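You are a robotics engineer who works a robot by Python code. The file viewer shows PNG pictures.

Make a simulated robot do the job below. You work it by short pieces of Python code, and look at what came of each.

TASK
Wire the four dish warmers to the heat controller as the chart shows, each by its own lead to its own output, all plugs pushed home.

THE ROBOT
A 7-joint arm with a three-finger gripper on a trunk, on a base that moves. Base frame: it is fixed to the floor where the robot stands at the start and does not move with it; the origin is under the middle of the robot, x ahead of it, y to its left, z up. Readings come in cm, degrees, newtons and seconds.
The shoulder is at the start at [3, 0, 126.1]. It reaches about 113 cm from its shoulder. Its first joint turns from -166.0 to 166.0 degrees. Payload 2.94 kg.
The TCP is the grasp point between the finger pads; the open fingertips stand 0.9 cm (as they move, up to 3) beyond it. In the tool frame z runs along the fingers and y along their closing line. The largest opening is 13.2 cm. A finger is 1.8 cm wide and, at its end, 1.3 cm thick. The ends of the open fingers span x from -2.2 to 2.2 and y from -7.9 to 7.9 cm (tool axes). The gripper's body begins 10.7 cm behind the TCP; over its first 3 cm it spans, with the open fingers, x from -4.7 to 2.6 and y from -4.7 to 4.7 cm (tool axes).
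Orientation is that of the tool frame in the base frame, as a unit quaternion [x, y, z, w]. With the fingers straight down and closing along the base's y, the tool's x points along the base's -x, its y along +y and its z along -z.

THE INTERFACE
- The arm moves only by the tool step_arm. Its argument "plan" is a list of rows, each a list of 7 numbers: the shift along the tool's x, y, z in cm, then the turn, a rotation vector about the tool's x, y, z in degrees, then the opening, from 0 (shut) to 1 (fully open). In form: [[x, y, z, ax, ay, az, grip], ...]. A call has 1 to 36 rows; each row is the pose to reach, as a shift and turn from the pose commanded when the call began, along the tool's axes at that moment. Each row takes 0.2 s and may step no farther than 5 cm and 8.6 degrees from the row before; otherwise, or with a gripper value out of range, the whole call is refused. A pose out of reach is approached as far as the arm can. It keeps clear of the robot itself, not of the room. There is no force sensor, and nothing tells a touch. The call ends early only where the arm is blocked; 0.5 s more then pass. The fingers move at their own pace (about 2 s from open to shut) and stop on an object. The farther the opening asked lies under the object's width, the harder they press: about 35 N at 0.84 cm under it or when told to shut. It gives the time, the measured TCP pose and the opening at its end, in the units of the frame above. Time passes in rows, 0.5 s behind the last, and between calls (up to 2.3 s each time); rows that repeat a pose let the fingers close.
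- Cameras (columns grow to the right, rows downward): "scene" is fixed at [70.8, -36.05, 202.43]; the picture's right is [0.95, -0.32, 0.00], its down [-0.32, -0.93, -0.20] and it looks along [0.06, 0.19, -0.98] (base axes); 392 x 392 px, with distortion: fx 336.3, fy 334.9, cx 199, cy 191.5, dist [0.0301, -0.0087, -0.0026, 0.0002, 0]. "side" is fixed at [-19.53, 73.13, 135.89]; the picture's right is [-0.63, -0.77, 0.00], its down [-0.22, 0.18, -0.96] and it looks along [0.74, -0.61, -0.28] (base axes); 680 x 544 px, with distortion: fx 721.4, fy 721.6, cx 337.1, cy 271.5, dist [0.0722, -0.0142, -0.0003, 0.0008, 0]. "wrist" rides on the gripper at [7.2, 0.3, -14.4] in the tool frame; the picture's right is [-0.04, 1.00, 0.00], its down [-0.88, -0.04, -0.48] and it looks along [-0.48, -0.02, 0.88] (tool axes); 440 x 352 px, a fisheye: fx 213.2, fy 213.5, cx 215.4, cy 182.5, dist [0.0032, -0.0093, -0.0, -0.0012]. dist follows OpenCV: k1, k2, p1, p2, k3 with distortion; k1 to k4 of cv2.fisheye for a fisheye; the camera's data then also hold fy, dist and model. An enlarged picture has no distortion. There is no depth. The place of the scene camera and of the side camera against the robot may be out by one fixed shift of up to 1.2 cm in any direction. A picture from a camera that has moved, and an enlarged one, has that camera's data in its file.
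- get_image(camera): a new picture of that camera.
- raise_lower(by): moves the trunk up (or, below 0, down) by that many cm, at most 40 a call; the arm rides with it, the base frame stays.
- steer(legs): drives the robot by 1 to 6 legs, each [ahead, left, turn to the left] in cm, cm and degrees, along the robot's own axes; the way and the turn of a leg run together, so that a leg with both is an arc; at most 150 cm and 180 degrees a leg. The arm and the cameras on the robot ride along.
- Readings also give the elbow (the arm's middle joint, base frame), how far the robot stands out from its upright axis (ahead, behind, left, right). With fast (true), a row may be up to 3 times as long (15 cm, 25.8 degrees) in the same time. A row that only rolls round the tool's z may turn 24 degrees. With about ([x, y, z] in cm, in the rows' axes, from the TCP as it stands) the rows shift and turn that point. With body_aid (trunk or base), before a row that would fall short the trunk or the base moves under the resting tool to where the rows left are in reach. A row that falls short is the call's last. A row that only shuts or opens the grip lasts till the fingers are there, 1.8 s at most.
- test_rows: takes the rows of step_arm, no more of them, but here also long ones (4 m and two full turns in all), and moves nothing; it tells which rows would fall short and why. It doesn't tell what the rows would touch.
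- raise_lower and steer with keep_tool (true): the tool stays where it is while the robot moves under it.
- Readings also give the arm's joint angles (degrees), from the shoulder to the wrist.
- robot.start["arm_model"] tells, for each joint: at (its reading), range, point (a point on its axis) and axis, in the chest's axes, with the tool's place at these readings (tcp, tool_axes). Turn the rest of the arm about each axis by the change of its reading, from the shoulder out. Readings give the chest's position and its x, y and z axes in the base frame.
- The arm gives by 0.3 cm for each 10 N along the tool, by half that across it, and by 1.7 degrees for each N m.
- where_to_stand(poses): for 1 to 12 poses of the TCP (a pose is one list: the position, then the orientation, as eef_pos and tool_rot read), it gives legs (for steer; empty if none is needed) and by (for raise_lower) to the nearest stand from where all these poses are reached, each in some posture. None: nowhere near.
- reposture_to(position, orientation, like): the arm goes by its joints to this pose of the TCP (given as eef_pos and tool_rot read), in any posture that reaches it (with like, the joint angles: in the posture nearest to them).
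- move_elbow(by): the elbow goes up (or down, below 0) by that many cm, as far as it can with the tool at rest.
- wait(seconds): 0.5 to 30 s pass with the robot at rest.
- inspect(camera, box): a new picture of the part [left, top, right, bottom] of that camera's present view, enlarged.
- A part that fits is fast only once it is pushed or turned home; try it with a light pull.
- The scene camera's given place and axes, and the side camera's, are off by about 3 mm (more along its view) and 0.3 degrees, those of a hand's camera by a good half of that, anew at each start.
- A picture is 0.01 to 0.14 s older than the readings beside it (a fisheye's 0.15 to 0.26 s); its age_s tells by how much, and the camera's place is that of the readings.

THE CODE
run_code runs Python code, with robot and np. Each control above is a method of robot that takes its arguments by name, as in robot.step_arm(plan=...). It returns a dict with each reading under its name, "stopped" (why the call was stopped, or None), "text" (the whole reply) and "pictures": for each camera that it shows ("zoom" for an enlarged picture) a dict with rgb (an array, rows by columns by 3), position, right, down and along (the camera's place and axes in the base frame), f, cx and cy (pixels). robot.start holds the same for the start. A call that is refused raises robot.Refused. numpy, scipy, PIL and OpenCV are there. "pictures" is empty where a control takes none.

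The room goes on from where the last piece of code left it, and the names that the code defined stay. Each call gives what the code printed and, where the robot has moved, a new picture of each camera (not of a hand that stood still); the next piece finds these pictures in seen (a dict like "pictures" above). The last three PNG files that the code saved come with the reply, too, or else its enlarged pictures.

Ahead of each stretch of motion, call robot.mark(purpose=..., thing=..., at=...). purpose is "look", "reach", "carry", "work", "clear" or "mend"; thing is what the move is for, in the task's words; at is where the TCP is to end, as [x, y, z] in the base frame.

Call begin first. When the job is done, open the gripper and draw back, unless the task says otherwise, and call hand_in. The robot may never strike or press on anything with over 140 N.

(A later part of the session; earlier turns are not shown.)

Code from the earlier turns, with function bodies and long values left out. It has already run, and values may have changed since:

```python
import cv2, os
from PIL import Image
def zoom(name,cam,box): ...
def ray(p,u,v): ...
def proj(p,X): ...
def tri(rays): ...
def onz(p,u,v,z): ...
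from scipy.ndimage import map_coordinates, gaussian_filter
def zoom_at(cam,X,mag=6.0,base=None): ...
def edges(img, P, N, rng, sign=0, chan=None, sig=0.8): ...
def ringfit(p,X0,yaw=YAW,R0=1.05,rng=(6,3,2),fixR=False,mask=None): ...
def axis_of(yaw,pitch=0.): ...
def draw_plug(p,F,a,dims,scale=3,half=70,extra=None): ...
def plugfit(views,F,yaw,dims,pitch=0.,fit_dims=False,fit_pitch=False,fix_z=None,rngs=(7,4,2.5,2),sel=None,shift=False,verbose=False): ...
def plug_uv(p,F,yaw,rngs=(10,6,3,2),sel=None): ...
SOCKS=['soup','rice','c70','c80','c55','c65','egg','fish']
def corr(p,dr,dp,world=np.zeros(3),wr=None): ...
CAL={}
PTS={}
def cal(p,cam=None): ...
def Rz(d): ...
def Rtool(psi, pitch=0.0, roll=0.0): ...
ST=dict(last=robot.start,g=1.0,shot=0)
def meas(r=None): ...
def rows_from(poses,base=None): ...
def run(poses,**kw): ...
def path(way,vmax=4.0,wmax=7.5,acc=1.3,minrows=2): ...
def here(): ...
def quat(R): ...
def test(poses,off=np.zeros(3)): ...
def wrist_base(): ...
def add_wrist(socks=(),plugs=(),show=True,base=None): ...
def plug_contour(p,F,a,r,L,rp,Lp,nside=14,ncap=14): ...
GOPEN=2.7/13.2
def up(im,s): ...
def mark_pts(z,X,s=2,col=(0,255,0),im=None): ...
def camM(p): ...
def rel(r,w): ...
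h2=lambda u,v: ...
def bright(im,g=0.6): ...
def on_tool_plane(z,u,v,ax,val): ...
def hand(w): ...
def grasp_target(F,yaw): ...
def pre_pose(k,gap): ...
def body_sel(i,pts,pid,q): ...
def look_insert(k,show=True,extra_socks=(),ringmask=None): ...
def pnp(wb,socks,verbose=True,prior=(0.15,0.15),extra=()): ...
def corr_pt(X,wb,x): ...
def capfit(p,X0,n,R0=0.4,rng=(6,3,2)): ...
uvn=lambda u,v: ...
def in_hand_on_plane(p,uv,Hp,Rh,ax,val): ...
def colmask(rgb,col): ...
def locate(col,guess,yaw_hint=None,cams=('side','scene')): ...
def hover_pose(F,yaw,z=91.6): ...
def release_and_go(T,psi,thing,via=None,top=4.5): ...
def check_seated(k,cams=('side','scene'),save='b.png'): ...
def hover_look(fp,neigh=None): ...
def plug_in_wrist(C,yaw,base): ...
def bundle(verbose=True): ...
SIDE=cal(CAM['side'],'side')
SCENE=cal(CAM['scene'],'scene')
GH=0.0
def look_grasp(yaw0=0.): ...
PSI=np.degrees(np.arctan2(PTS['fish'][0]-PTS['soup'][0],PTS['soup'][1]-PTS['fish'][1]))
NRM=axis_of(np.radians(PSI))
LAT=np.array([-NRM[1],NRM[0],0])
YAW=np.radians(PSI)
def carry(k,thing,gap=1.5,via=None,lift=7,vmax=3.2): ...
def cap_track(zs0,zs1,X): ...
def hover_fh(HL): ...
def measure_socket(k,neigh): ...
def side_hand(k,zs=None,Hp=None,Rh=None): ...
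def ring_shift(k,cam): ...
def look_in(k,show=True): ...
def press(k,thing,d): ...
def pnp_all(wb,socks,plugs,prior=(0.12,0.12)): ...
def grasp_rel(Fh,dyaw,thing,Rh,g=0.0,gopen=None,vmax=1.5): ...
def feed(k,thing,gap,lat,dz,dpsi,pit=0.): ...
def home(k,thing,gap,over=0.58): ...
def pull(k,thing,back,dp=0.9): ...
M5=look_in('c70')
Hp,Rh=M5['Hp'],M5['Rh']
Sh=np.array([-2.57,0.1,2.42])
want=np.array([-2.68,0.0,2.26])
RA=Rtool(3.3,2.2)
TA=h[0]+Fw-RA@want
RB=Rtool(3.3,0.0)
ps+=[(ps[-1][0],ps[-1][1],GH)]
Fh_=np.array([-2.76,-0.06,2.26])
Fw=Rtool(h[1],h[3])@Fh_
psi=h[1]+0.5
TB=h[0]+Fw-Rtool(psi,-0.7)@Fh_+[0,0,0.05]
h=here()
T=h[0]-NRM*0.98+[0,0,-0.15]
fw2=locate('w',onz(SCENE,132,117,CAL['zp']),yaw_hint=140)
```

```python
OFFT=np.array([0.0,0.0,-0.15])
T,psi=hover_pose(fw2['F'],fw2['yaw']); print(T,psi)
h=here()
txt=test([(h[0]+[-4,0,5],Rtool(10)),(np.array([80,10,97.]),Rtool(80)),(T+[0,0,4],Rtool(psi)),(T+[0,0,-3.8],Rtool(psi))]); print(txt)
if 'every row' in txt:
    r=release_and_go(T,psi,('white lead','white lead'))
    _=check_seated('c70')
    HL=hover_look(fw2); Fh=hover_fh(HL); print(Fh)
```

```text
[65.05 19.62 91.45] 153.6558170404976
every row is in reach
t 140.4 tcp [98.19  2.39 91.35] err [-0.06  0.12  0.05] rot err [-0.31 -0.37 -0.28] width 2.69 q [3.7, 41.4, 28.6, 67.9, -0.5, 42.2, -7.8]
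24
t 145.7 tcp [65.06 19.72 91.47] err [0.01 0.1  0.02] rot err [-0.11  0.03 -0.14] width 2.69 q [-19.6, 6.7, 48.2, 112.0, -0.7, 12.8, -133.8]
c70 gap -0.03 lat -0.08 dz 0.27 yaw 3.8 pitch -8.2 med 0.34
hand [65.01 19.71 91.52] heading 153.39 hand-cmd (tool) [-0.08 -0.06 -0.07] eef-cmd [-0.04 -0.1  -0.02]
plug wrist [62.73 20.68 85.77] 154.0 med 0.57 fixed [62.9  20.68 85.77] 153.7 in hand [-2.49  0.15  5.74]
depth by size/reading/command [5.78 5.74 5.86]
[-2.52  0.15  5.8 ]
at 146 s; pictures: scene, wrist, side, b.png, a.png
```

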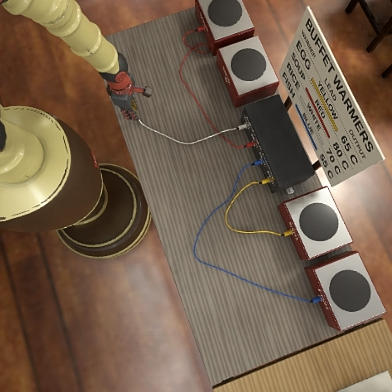

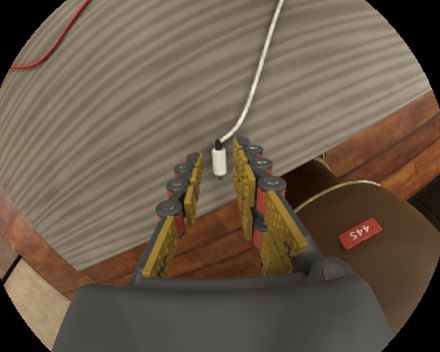

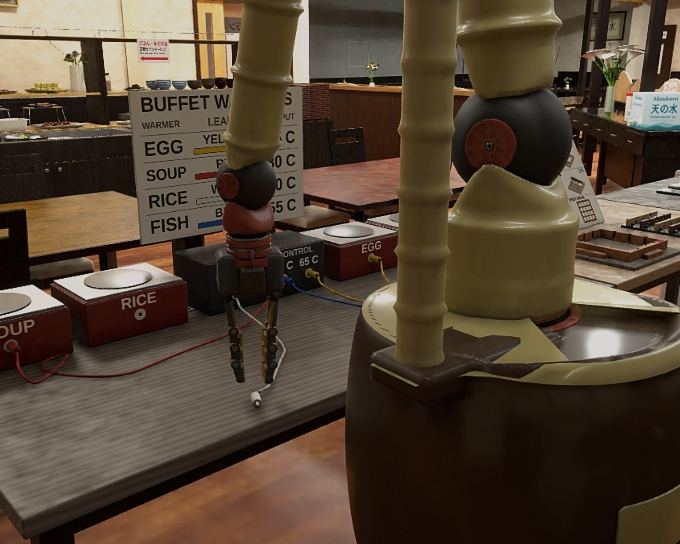

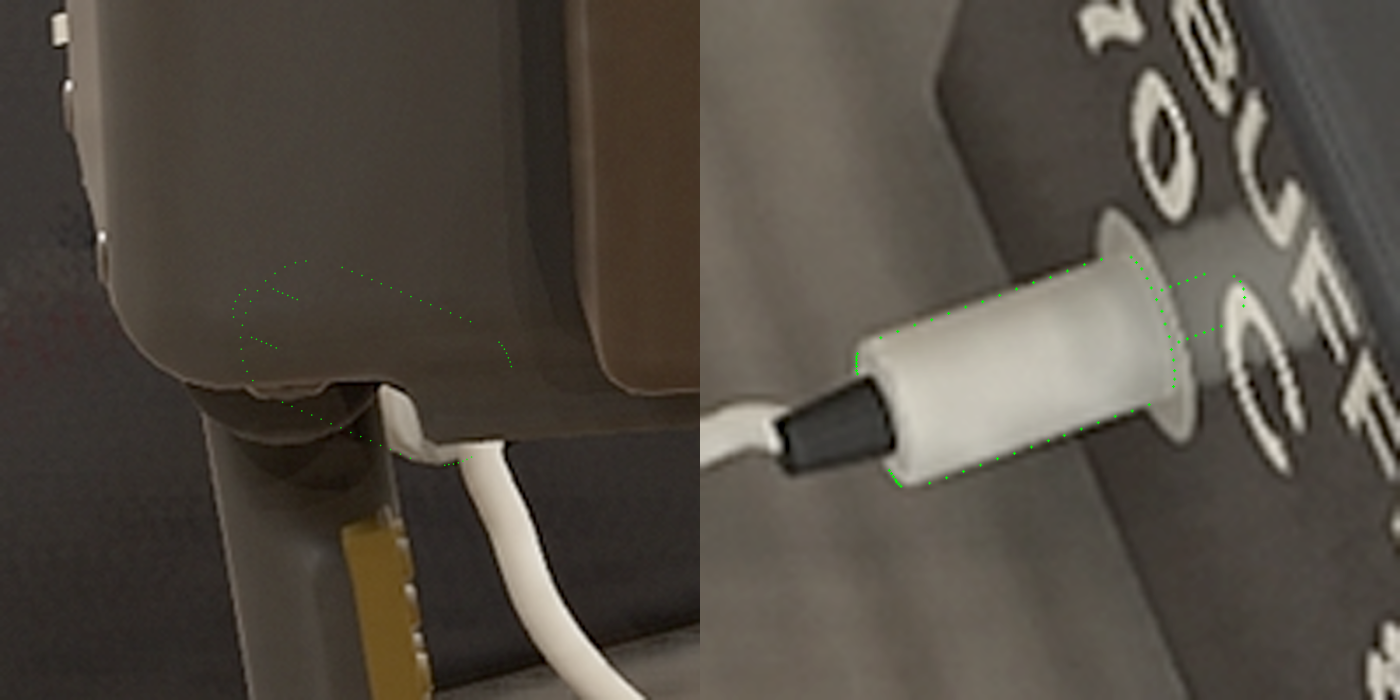

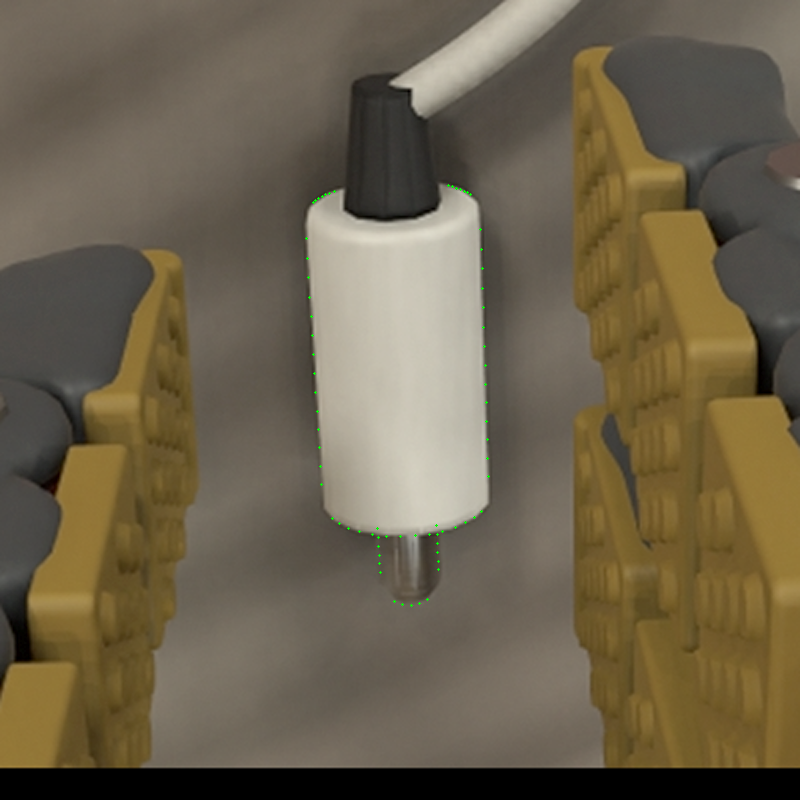

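```python
r=grasp_rel(Fh,np.degrees(HL['f']['yaw'])-HL['hy'],'white lead',HL['Rh'])
LG=look_grasp()
```

```text
move [-0.15 -0.06 -3.58] dyaw 0.63
t 148.5 tcp [64.88 19.72 88.09] err [-0.02  0.17  0.22] rot err [-0.41 -0.26 -0.52] width 1.33 q [-19.7, 10.8, 50.5, 109.5, -2.2, 8.9, -132.5]
hand [64.89 19.63 88.11] pitch -0.33 hand-cmd (tool) [-0.04 -0.06 -0.24]
plug in hand [-2.47 -0.    2.33] yaw 0.63 med 0.53 | free z [-2.51 -0.01  2.4 ] 0.56 0.48
at 149 s; pictures: scene, wrist, side, a.png
```

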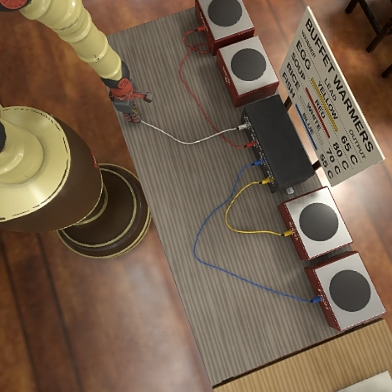

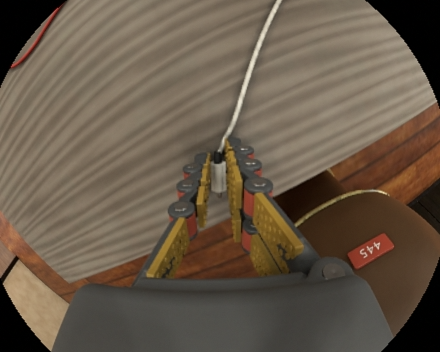

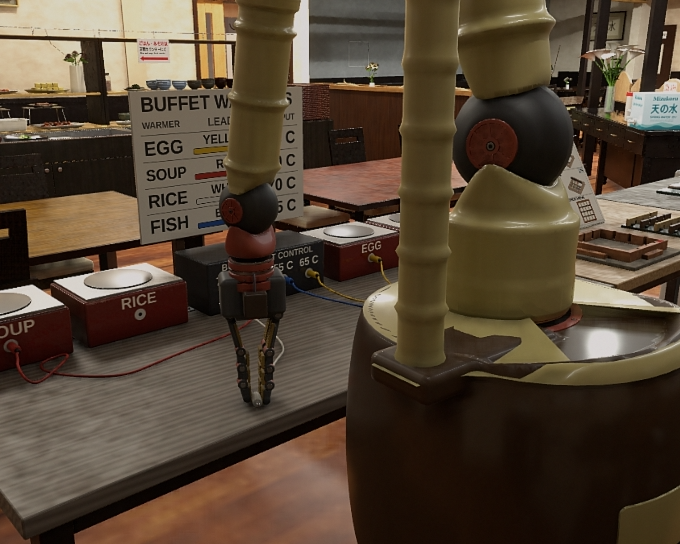

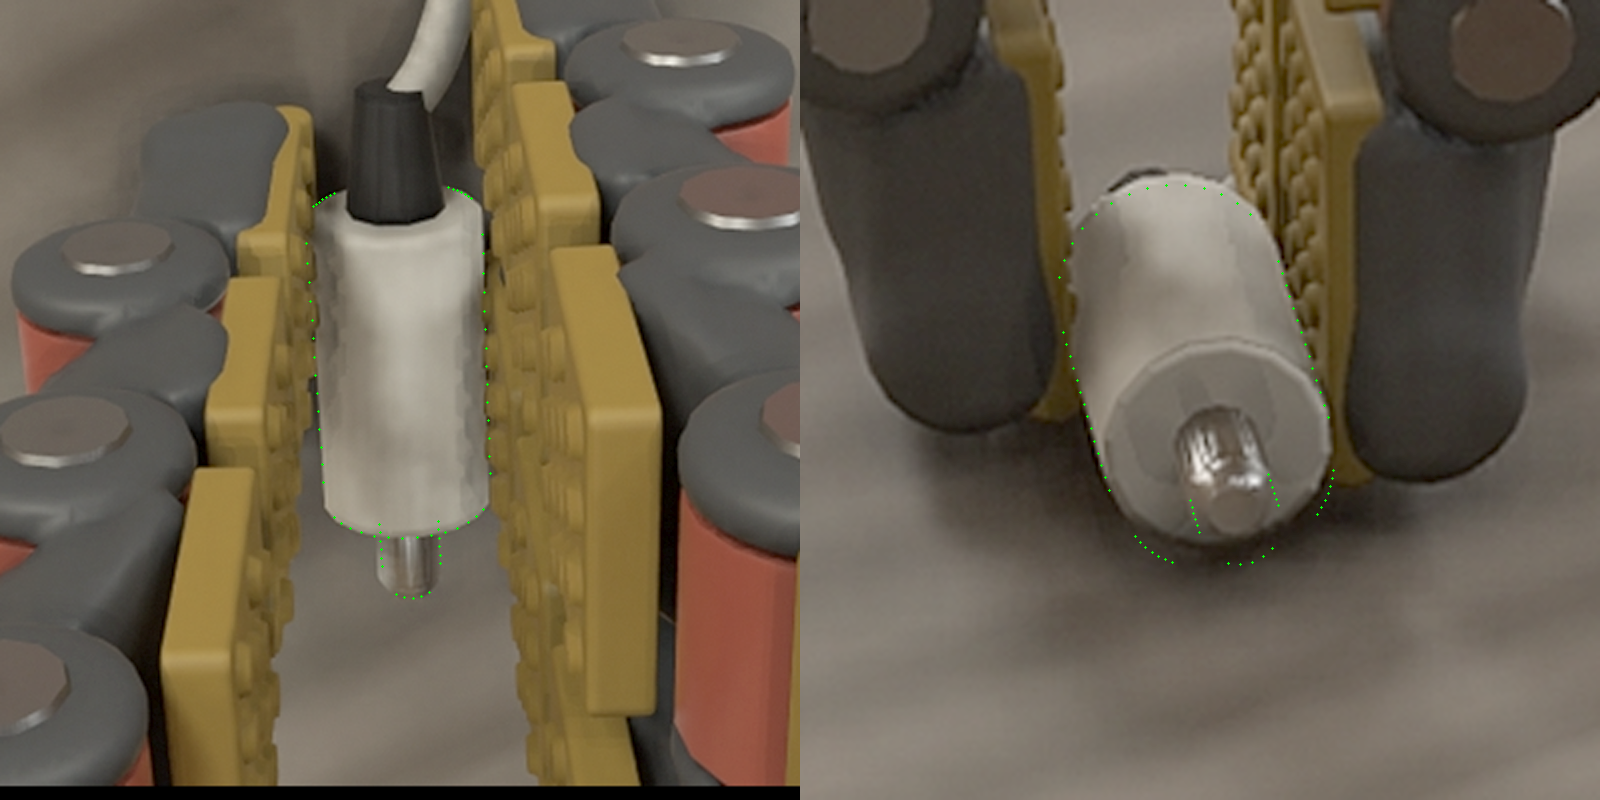

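```python
INH=dict(F=np.array([-2.46,-0.01,2.3]),yaw=-0.8,pitch=1.8)
OFF=np.array([0.0,0.05,0.17])
h=here()
r=carry('rice','white lead',lift=6,via=[(np.array([76.,21,95]),75,GH)],vmax=3.0)
L=look_insert('rice')
def side_hand2(k,L,lat):
    zs=L['zs']; X0=L['Hp']+L['Rh']@np.array([2.35,1.9,-0.22]); c=proj(zs,X0)[0]
    # centre on the bright cap first
    g=gaussian_filter(zs['rgb'][...,0].astype(float)-0.0,5); u0,v0=int(c[0]),int(c[1]); w=g[v0-9:v0+10,u0-9:u0+10]; dv,du=np.unravel_index(w.argmax(),w.shape)
    o,d=ray(zs,u0-9+du,v0-9+dv); X0=o+d*((X0-o)@NRM)/(d@NRM)
    f=ringfit(zs,X0,yaw=YAW,R0=0.38,rng=(4,2,1.5),fixR=True)
    o,d=ray(zs,*f['uv']); Pn=PTS[k]+LAT*(1.9-lat); X=o+d*((Pn-o)@LAT)/(d@LAT); e=X-PTS[k]
    print('side: rms',round(f['rms'],2),'hand back of panel',round(-e@NRM-2.35,2),'above socket',round(e[2]-0.22,2))
e=L['Sx']-L['tip']; side_hand2('rice',L,e@LAT)
_=check_seated('c70',save='c.png')
```

```text
26 [95.61 21.14 91.4 ] 2.8170724976986925
t 154.1 tcp [95.59 21.37 91.44] err [-0.02  0.23  0.04] rot err [ 0.23 -0.11  0.16] width 1.33 q [-12.2, 38.7, 30.5, 70.4, 0.3, 39.8, 8.5]
hand [95.64 21.43 91.53] heading 2.89 pitch 0.14 hand-cmd [0.03 0.29 0.13]
plug in hand [-2.49 -0.06  2.3 ] yaw -3.28 med 1.4 | free z [-2.45 -0.03  2.23] -2.36
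socket map [100.54  21.39  89.27] at map z [100.44  21.51  89.27] at map x [100.53  21.52  89.14] by size [100.58  21.52  89.07] R 1.0982 rms 0.44 89
  socket-tip by z [ 1.34 -0.04 -0.  ]
  socket-tip by x [ 1.43 -0.04 -0.13]
  socket-tip by size [ 1.49 -0.04 -0.2 ]
side: rms 0.51 hand back of panel 4.84 above socket 2.29
c70 gap -0.02 lat 0.0 dz 0.02 yaw 1.6 pitch -1.0 med 0.27
at 154 s; pictures: scene, wrist, side, a.png, b.png, c.png
```

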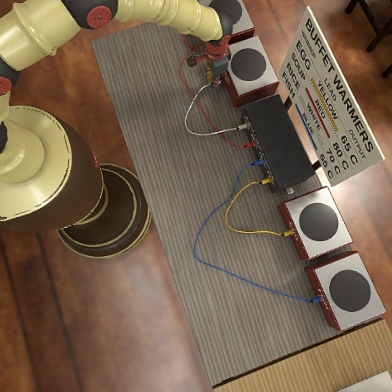

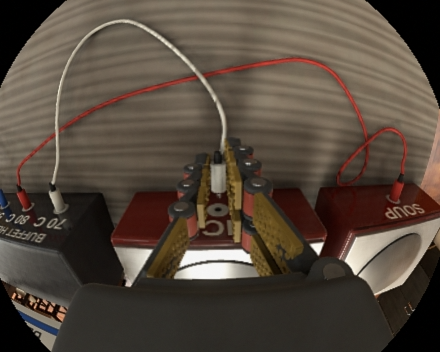

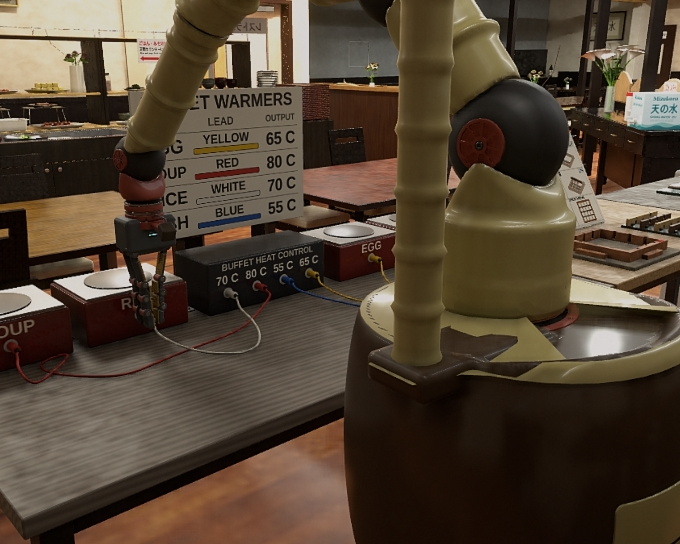

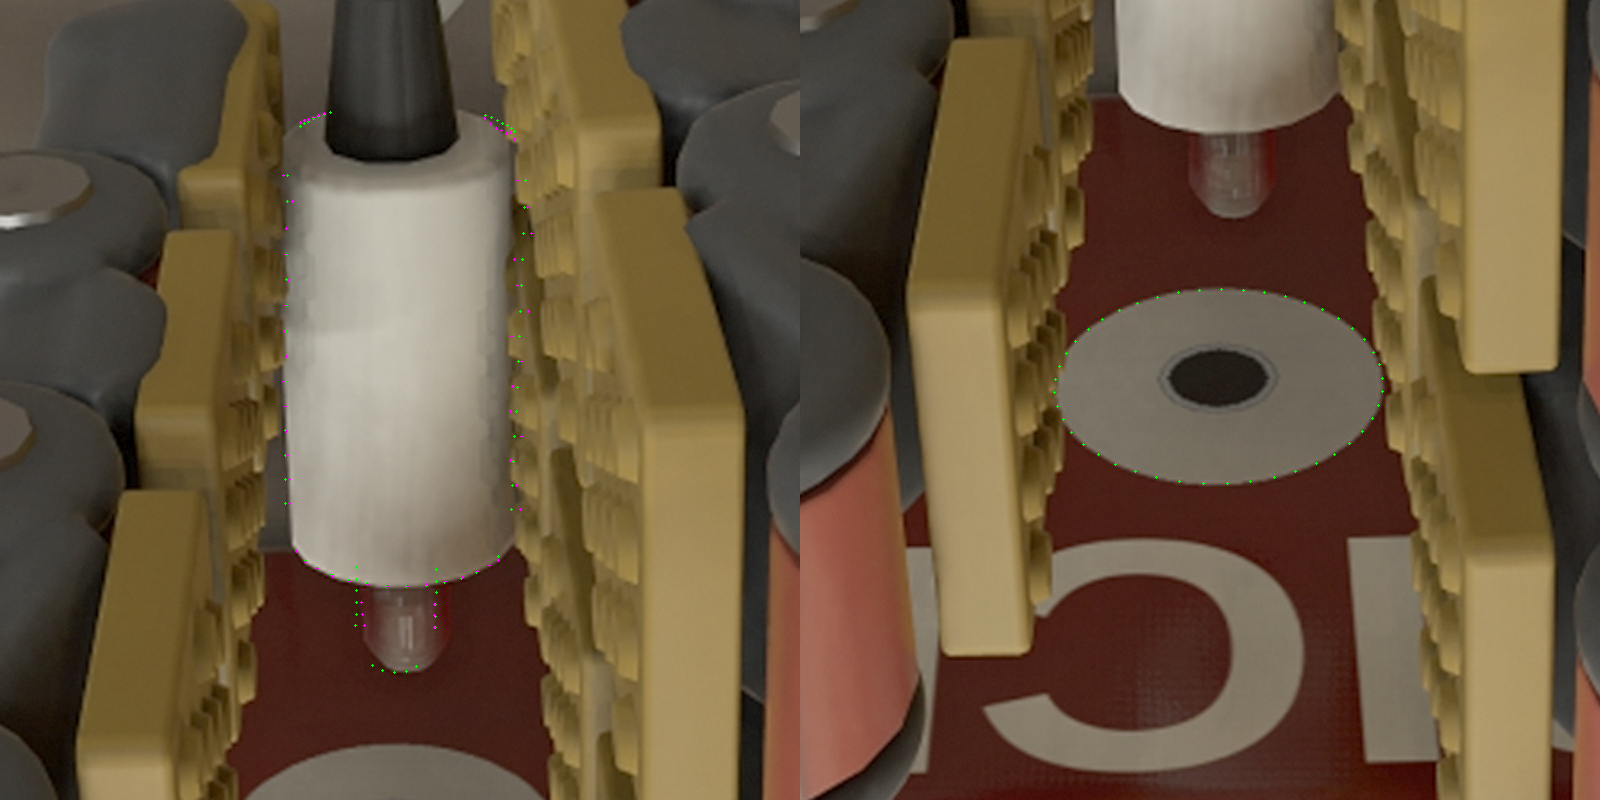

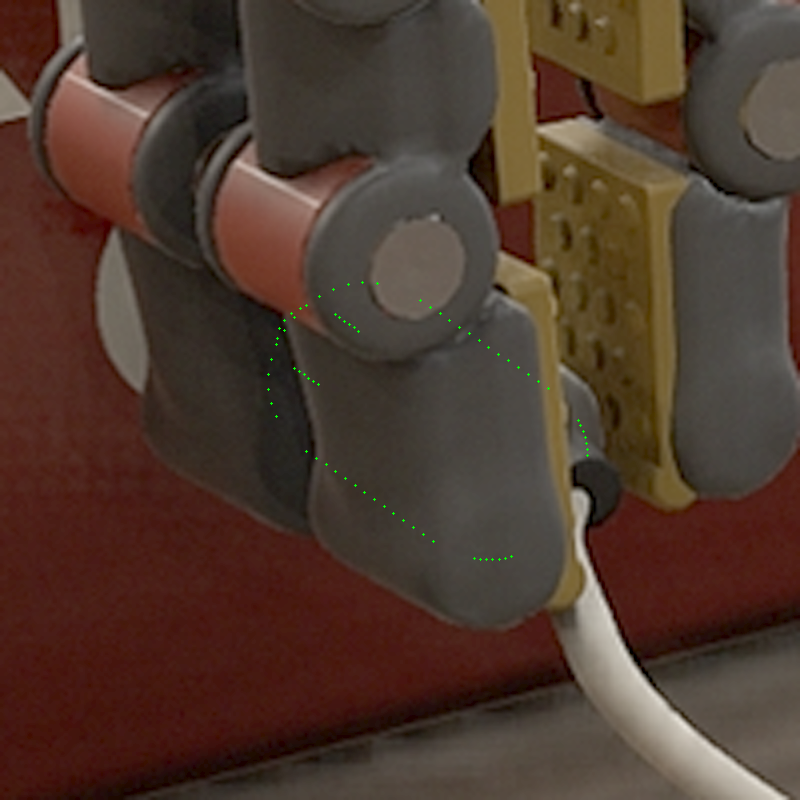

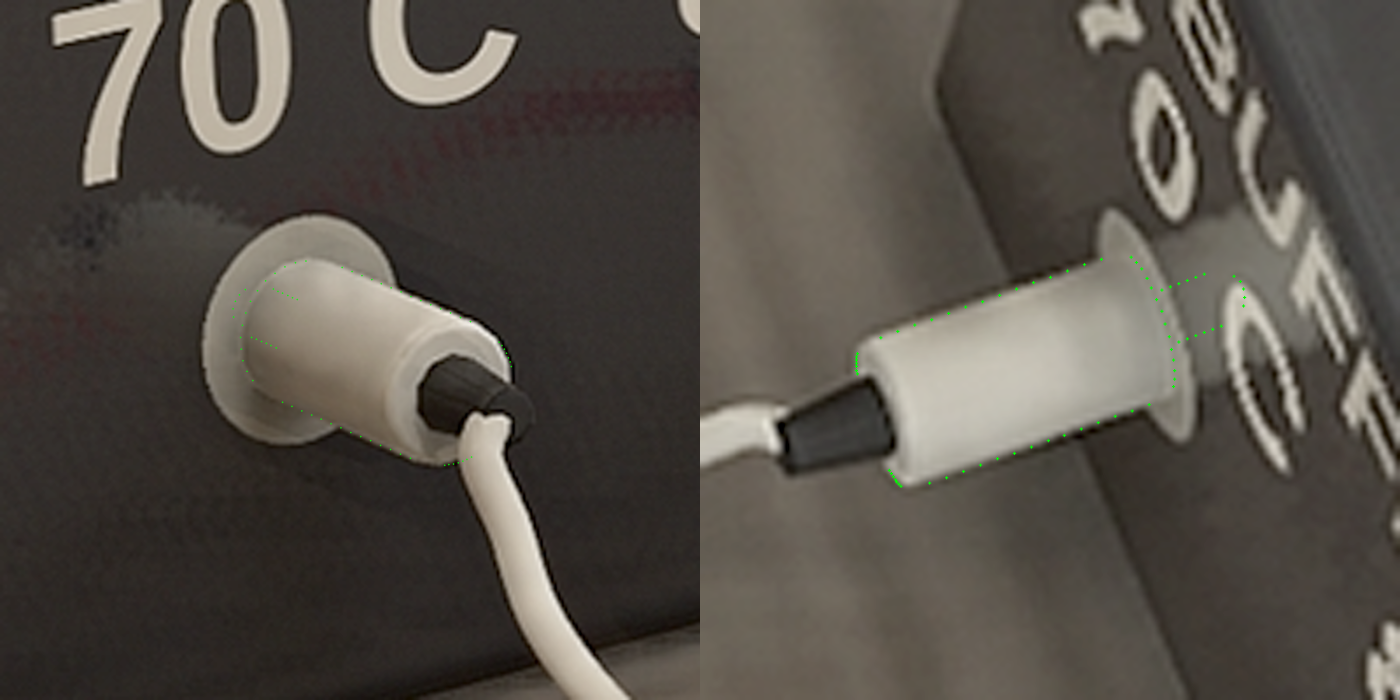

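```python
INH=dict(F=np.array([-2.47,-0.03,2.3]),yaw=-1.3,pitch=1.7)
M1=feed('rice','white lead',1.4,-0.1,0.02,0.5,pit=-1.0)
Image.open('a.png').save('b.png')
if 0.35<M1['gap']<0.75:
    h=here(); T=h[0]+NRM*(M1['gap']+0.58)+[0,0,0.16]
    robot.mark(purpose='work',thing='white lead',at=list(T))
    run(path([h,(T,h[1],GH,h[3]+0.9)],vmax=0.3,acc=0.2))
    M2=look_in('rice')
```

```text
t 155.4 tcp [97.32 21.31 91.43] err [-0.28  0.23 -0.05] rot err [ 0.01  0.49 -0.22] width 1.33 q [-11.8, 42.4, 28.1, 66.3, 0.4, 44.3, 7.9]
hand [97.4  21.27 91.61] heading 3.1 pitch -1.56 hand-cmd [-0.2   0.19  0.14]
plug in hand [-2.47 -0.03  2.3 ] yaw -2.76 med 1.12
ring rms 0.29 25 | body front to panel 0.75 lateral 0.02
t 156.8 tcp [98.16 21.23 91.57] err [-0.77  0.11 -0.07] rot err [ 0.07  1.51 -0.22] width 1.33 q [-11.6, 44.2, 27.2, 64.4, 0.5, 45.6, 7.6]
hand [98.07 21.28 91.53] heading 3.1 pitch -1.57 hand-cmd [-0.87  0.15 -0.11]
plug in hand [-2.46 -0.06  2.3 ] yaw -3.42 med 1.14
ring rms 0.26 23 | body front to panel 0.01 lateral 0.04
at 157 s; pictures: scene, wrist, side, b.png, a.png
```

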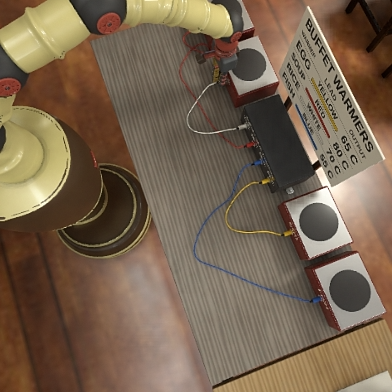

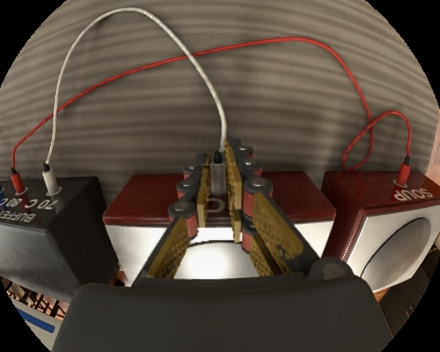

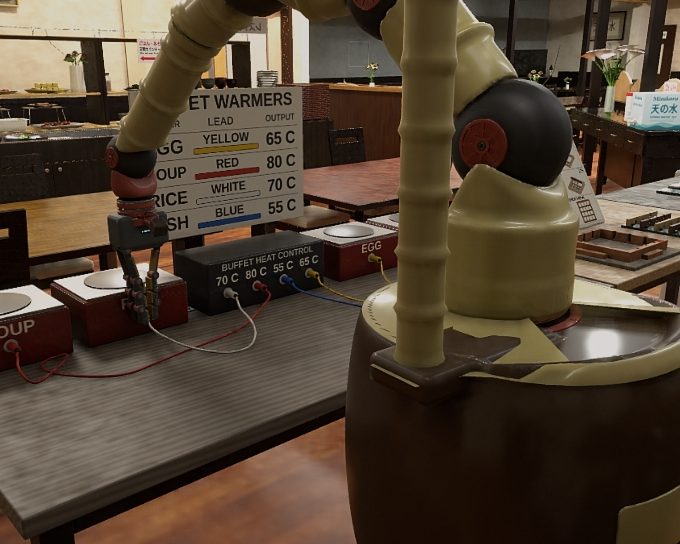

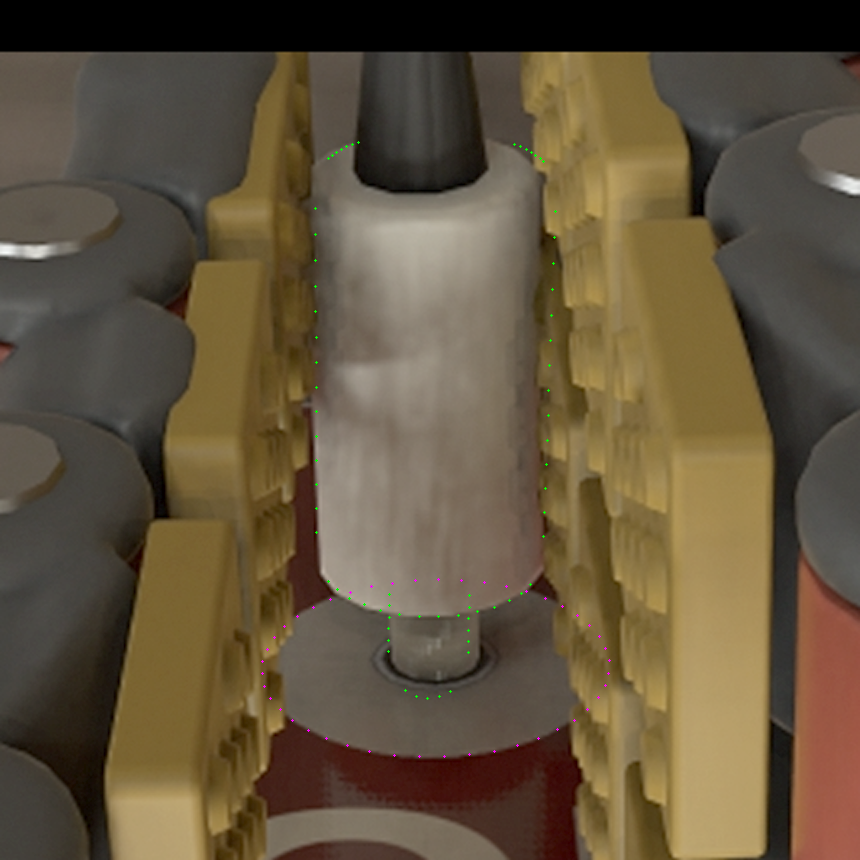

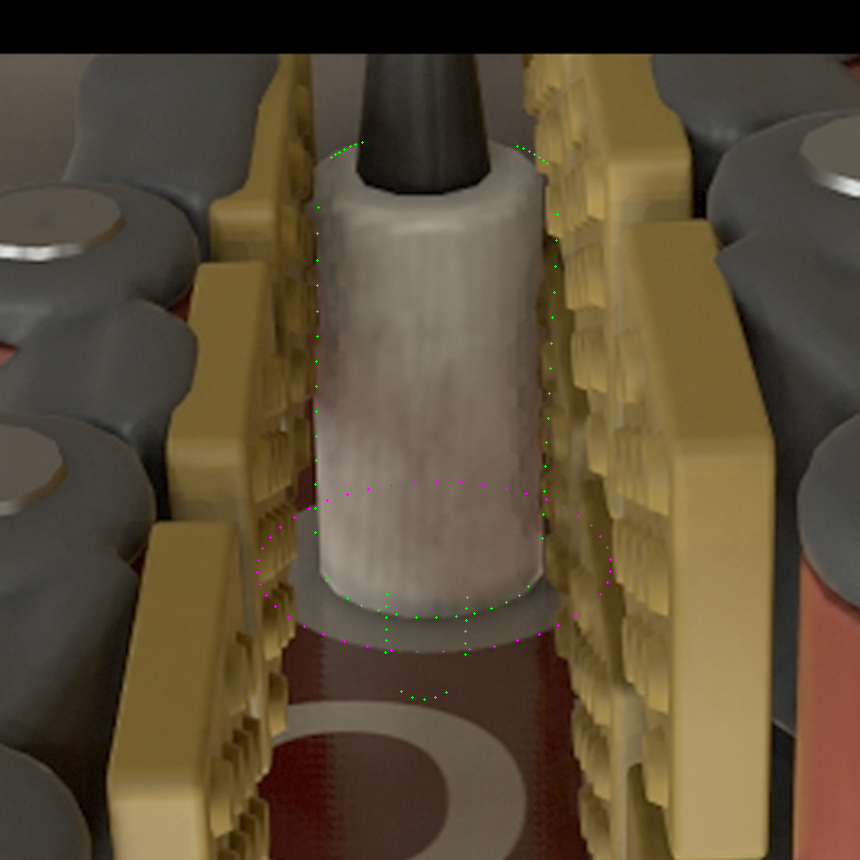

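```python
over=0.55+M1['gap']+0.58-0.97; print(over)
h=here(); T=h[0]-NRM*(over+0.1)+[0,0,-0.16]
robot.mark(purpose='work',thing='white lead',at=list(T))
run(path([h,(T,h[1],GH,-1.3)],vmax=0.3,acc=0.2))
M4=look_in('rice')
```

```text
0.9097453392159036
t 158.0 tcp [98.14 21.23 91.54] err [0.22 0.14 0.06] rot err [ 0.04 -0.15 -0.11] width 1.33 q [-11.7, 43.1, 27.8, 65.5, 0.3, 44.4, 7.7]
hand [97.93 21.26 91.5 ] heading 3.17 pitch -1.11 hand-cmd [0.01 0.17 0.02]
plug in hand [-2.45 -0.06  2.3 ] yaw -3.34 med 1.0
ring rms 0.24 22 | body front to panel 0.02 lateral 0.03
at 158 s; pictures: scene, wrist, side, a.png
```

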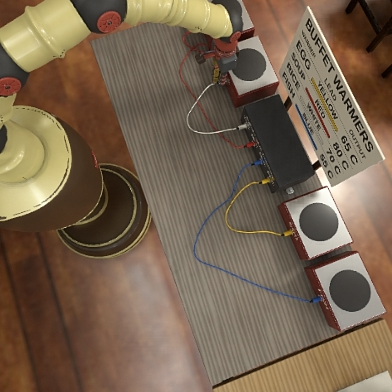

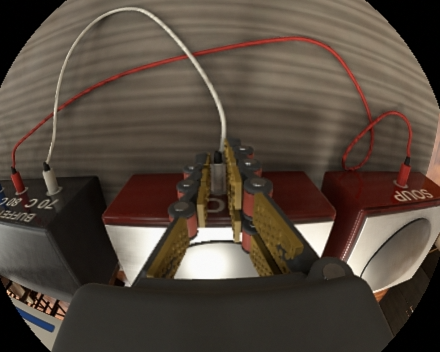

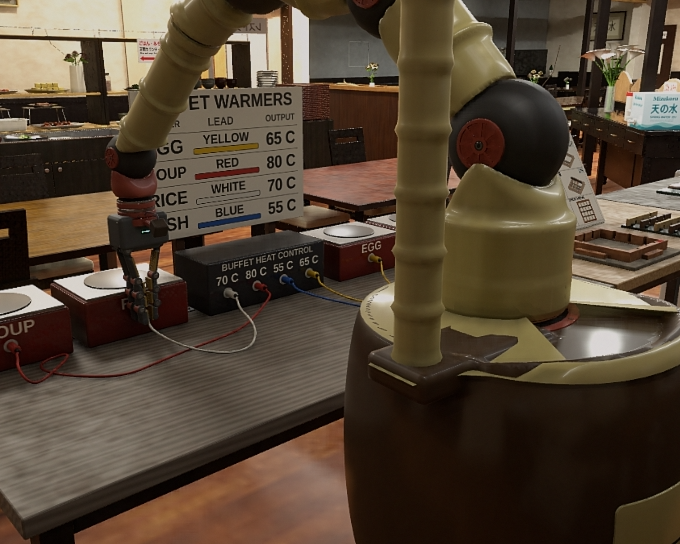

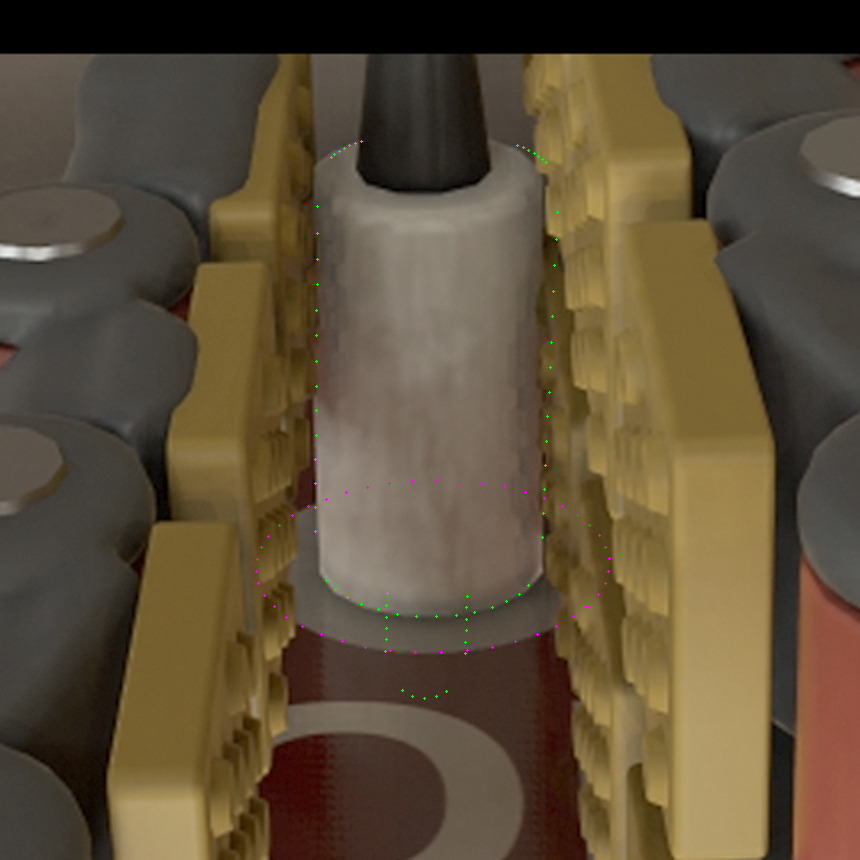

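```python
h=here()
TE=np.array([74.,14,113])
robot.mark(purpose='clear',thing='white lead',at=list(TE))
run([(h[0],ST['cmd'][1],GOPEN)])
M5=look_in('rice')
if M5['gap']<0.035:
    way=[(h[0],h[1],GOPEN,h[3]),(h[0]+[0,0,5]-NRM*1.2,h[1],GOPEN),(h[0]+[0,0,10]-NRM*6,h[1],0.3),(TE,0.,1.0)]
    run(path(way,vmax=3.5,acc=0.8))
    ims=[]
    for k in SOCKS:
        f,im=check_seated(k,cams=('scene',) if k=='fish' else ('side','scene'),save=None)
        if im.shape[1]==700: im=np.hstack([np.zeros_like(im),im])
        ims.append(cv2.resize(im,(800,400),interpolation=cv2.INTER_AREA))
    Image.fromarray(np.vstack([np.hstack(ims[i:i+2]) for i in range(0,8,2)])).save('b.png')
```

```text
t 159.0 tcp [97.81 21.23 91.54] err [-0.11  0.14  0.06] rot err [-0.07 -0.16 -0.11] width 2.68 q [-11.8, 42.8, 27.9, 65.8, 0.2, 44.3, 7.9]
hand [97.93 21.35 91.49] heading 3.31 pitch -1.17 hand-cmd [0.01 0.26 0.01]
plug in hand [-2.65 -0.01  2.3 ] yaw -1.59 med 0.89
ring rms 0.2 26 | body front to panel 0.0 lateral 0.02
t 162.5 tcp [ 74.09  14.24 113.11] err [0.09 0.24 0.11] rot err [ 0.   -0.23  0.  ] width 13.18 q [-8.9, -5.3, 32.5, 107.8, 0.0, 44.6, 8.3]
soup gap -0.13 lat 0.06 dz 0.03 yaw 1.1 pitch -0.4 med 0.59
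rice gap -0.02 lat -0.0 dz 0.0 yaw 2.8 pitch 0.5 med 0.34
c70 gap -0.03 lat -0.0 dz 0.02 yaw 1.7 pitch -0.9 med 0.28
c80 gap 0.03 lat -0.01 dz -0.0 yaw 3.1 pitch -3.0 med 0.17
c55 gap 0.02 lat -0.02 dz -0.01 yaw 2.3 pitch -0.5 med 0.22
c65 gap -0.02 lat 0.0 dz 0.01 yaw 2.1 pitch -0.2 med 0.19
egg gap 0.0 lat -0.01 dz 0.03 yaw 2.2 pitch -0.0 med 0.32
fish gap -0.11 lat -0.03 dz -0.09 yaw 2.3 pitch 0.9 med 0.25
at 163 s; pictures: scene, wrist, side, a.png, b.png
```

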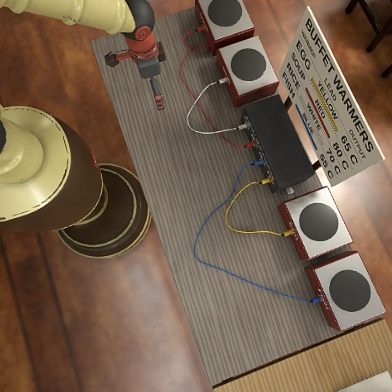

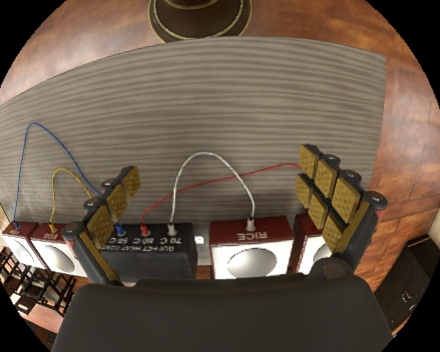

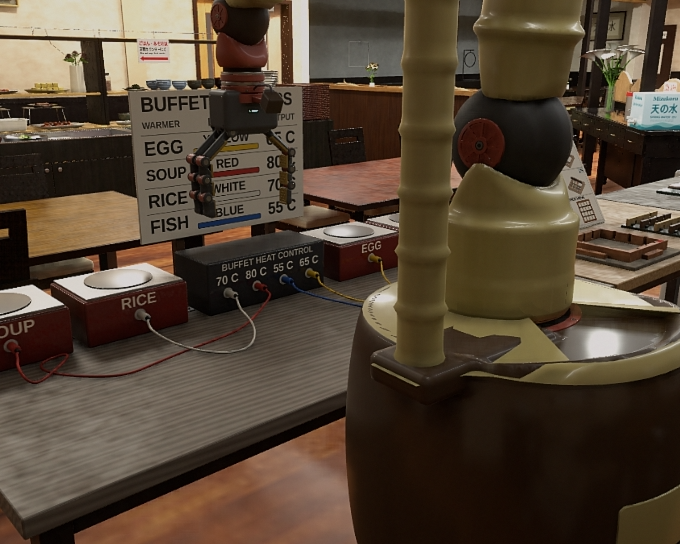

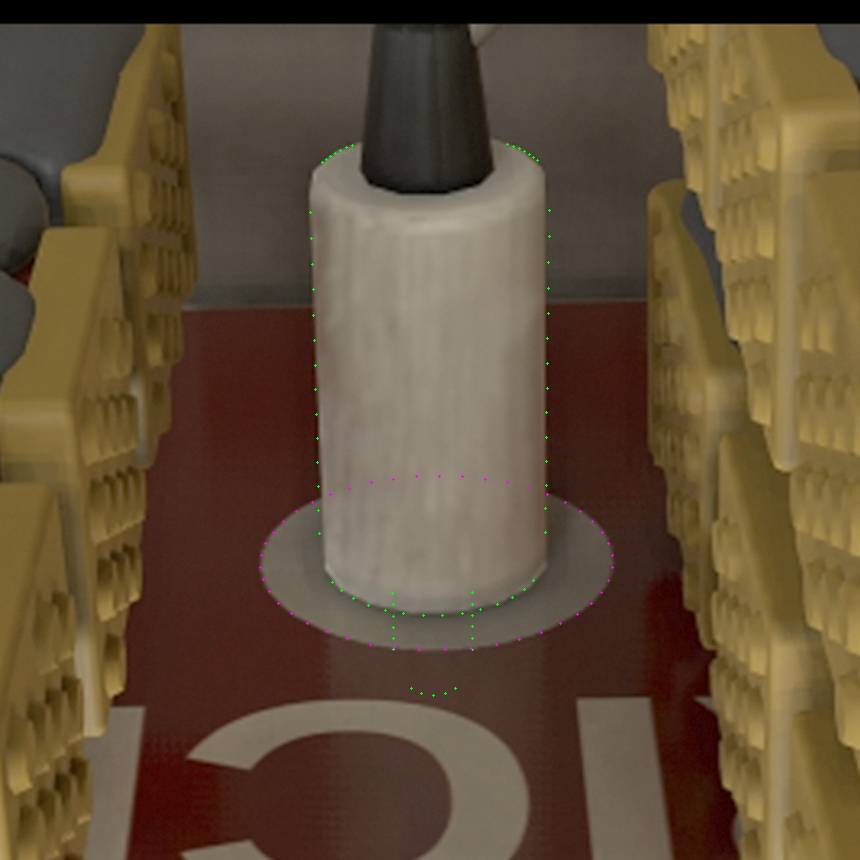

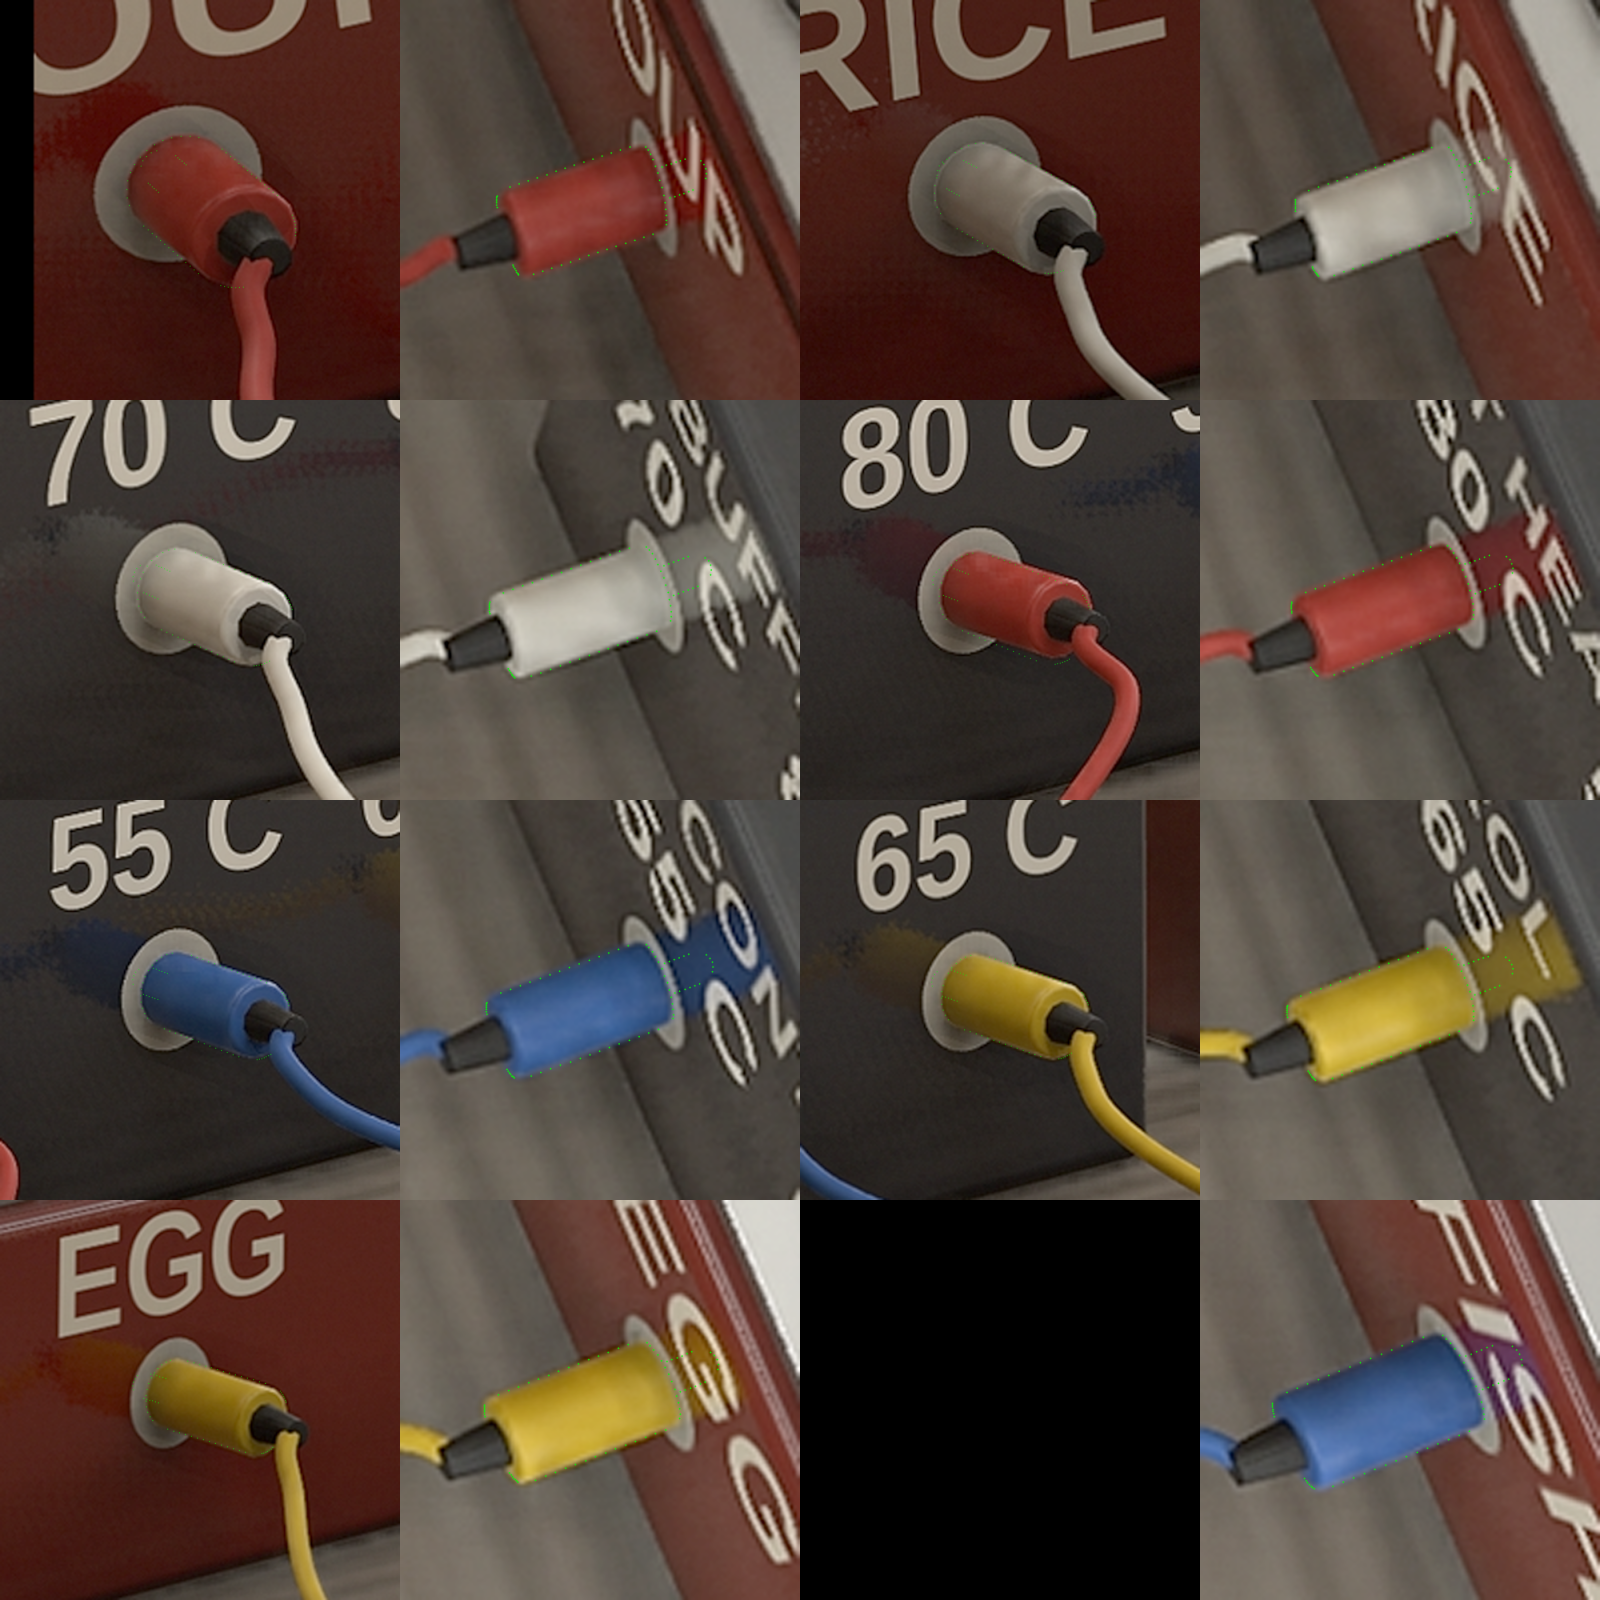

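```python
D2=(0.695,2.56,0.25,0.97)
for k in SOCKS:
    cams=('scene',) if k=='fish' else ('side','scene')
    out=[]
    for rep in range(3):
        views=[cal(zoom_at(c,PTS[k]-NRM*(1.2+0.4*rep),base=SIDE if c=='side' else SCENE)) for c in cams]
        # plug pinned in the hole: only depth and tilt free
        f=plugfit(views,PTS[k].copy(),YAW,D2,fit_pitch=True,fix_z=PTS[k][2],rngs=(5,3,2),sel=lambda i,pts,pid,q:pid<3)
        e=PTS[k]-f['F']; out.append([e@NRM,e@LAT,np.degrees(f['yaw'])-PSI,np.degrees(f['pitch'])])
    print(k,'gap, lat, yaw, pitch',np.mean(out,0),'+-',np.std(out,0))
ims=[]
for k in ['c80','c55']:
    v=cal(zoom_at('side',PTS[k]-NRM*1.2,base=SIDE)); ims.append(bright(draw_plug(v,PTS[k],NRM,D2,7,62),0.6))
Image.fromarray(np.hstack(ims)).save('a.png')
```

```text
soup gap, lat, yaw, pitch [-0.04  0.02  0.27  0.24] +- [0.03 0.01 0.26 0.18]
rice gap, lat, yaw, pitch [-0.01 -0.01  0.98  0.65] +- [0.   0.01 0.1  0.19]
c70 gap, lat, yaw, pitch [ 0.01 -0.   -0.2  -0.55] +- [0.   0.   0.1  0.09]
c80 gap, lat, yaw, pitch [ 0.03 -0.02  1.69 -3.16] +- [0.   0.   0.02 0.09]
c55 gap, lat, yaw, pitch [ 0.02 -0.04  1.06 -0.93] +- [0.   0.01 0.22 0.17]
c65 gap, lat, yaw, pitch [-0.   -0.01  0.61 -0.02] +- [0.   0.   0.1  0.19]
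egg gap, lat, yaw, pitch [ 0.01 -0.01  0.35  1.21] +- [0.  0.  0.2 0.1]
fish gap, lat, yaw, pitch [-0.12  0.   -0.44 -0.7 ] +- [0.01 0.   0.26 0.48]
at 163 s; pictures: a.png
```

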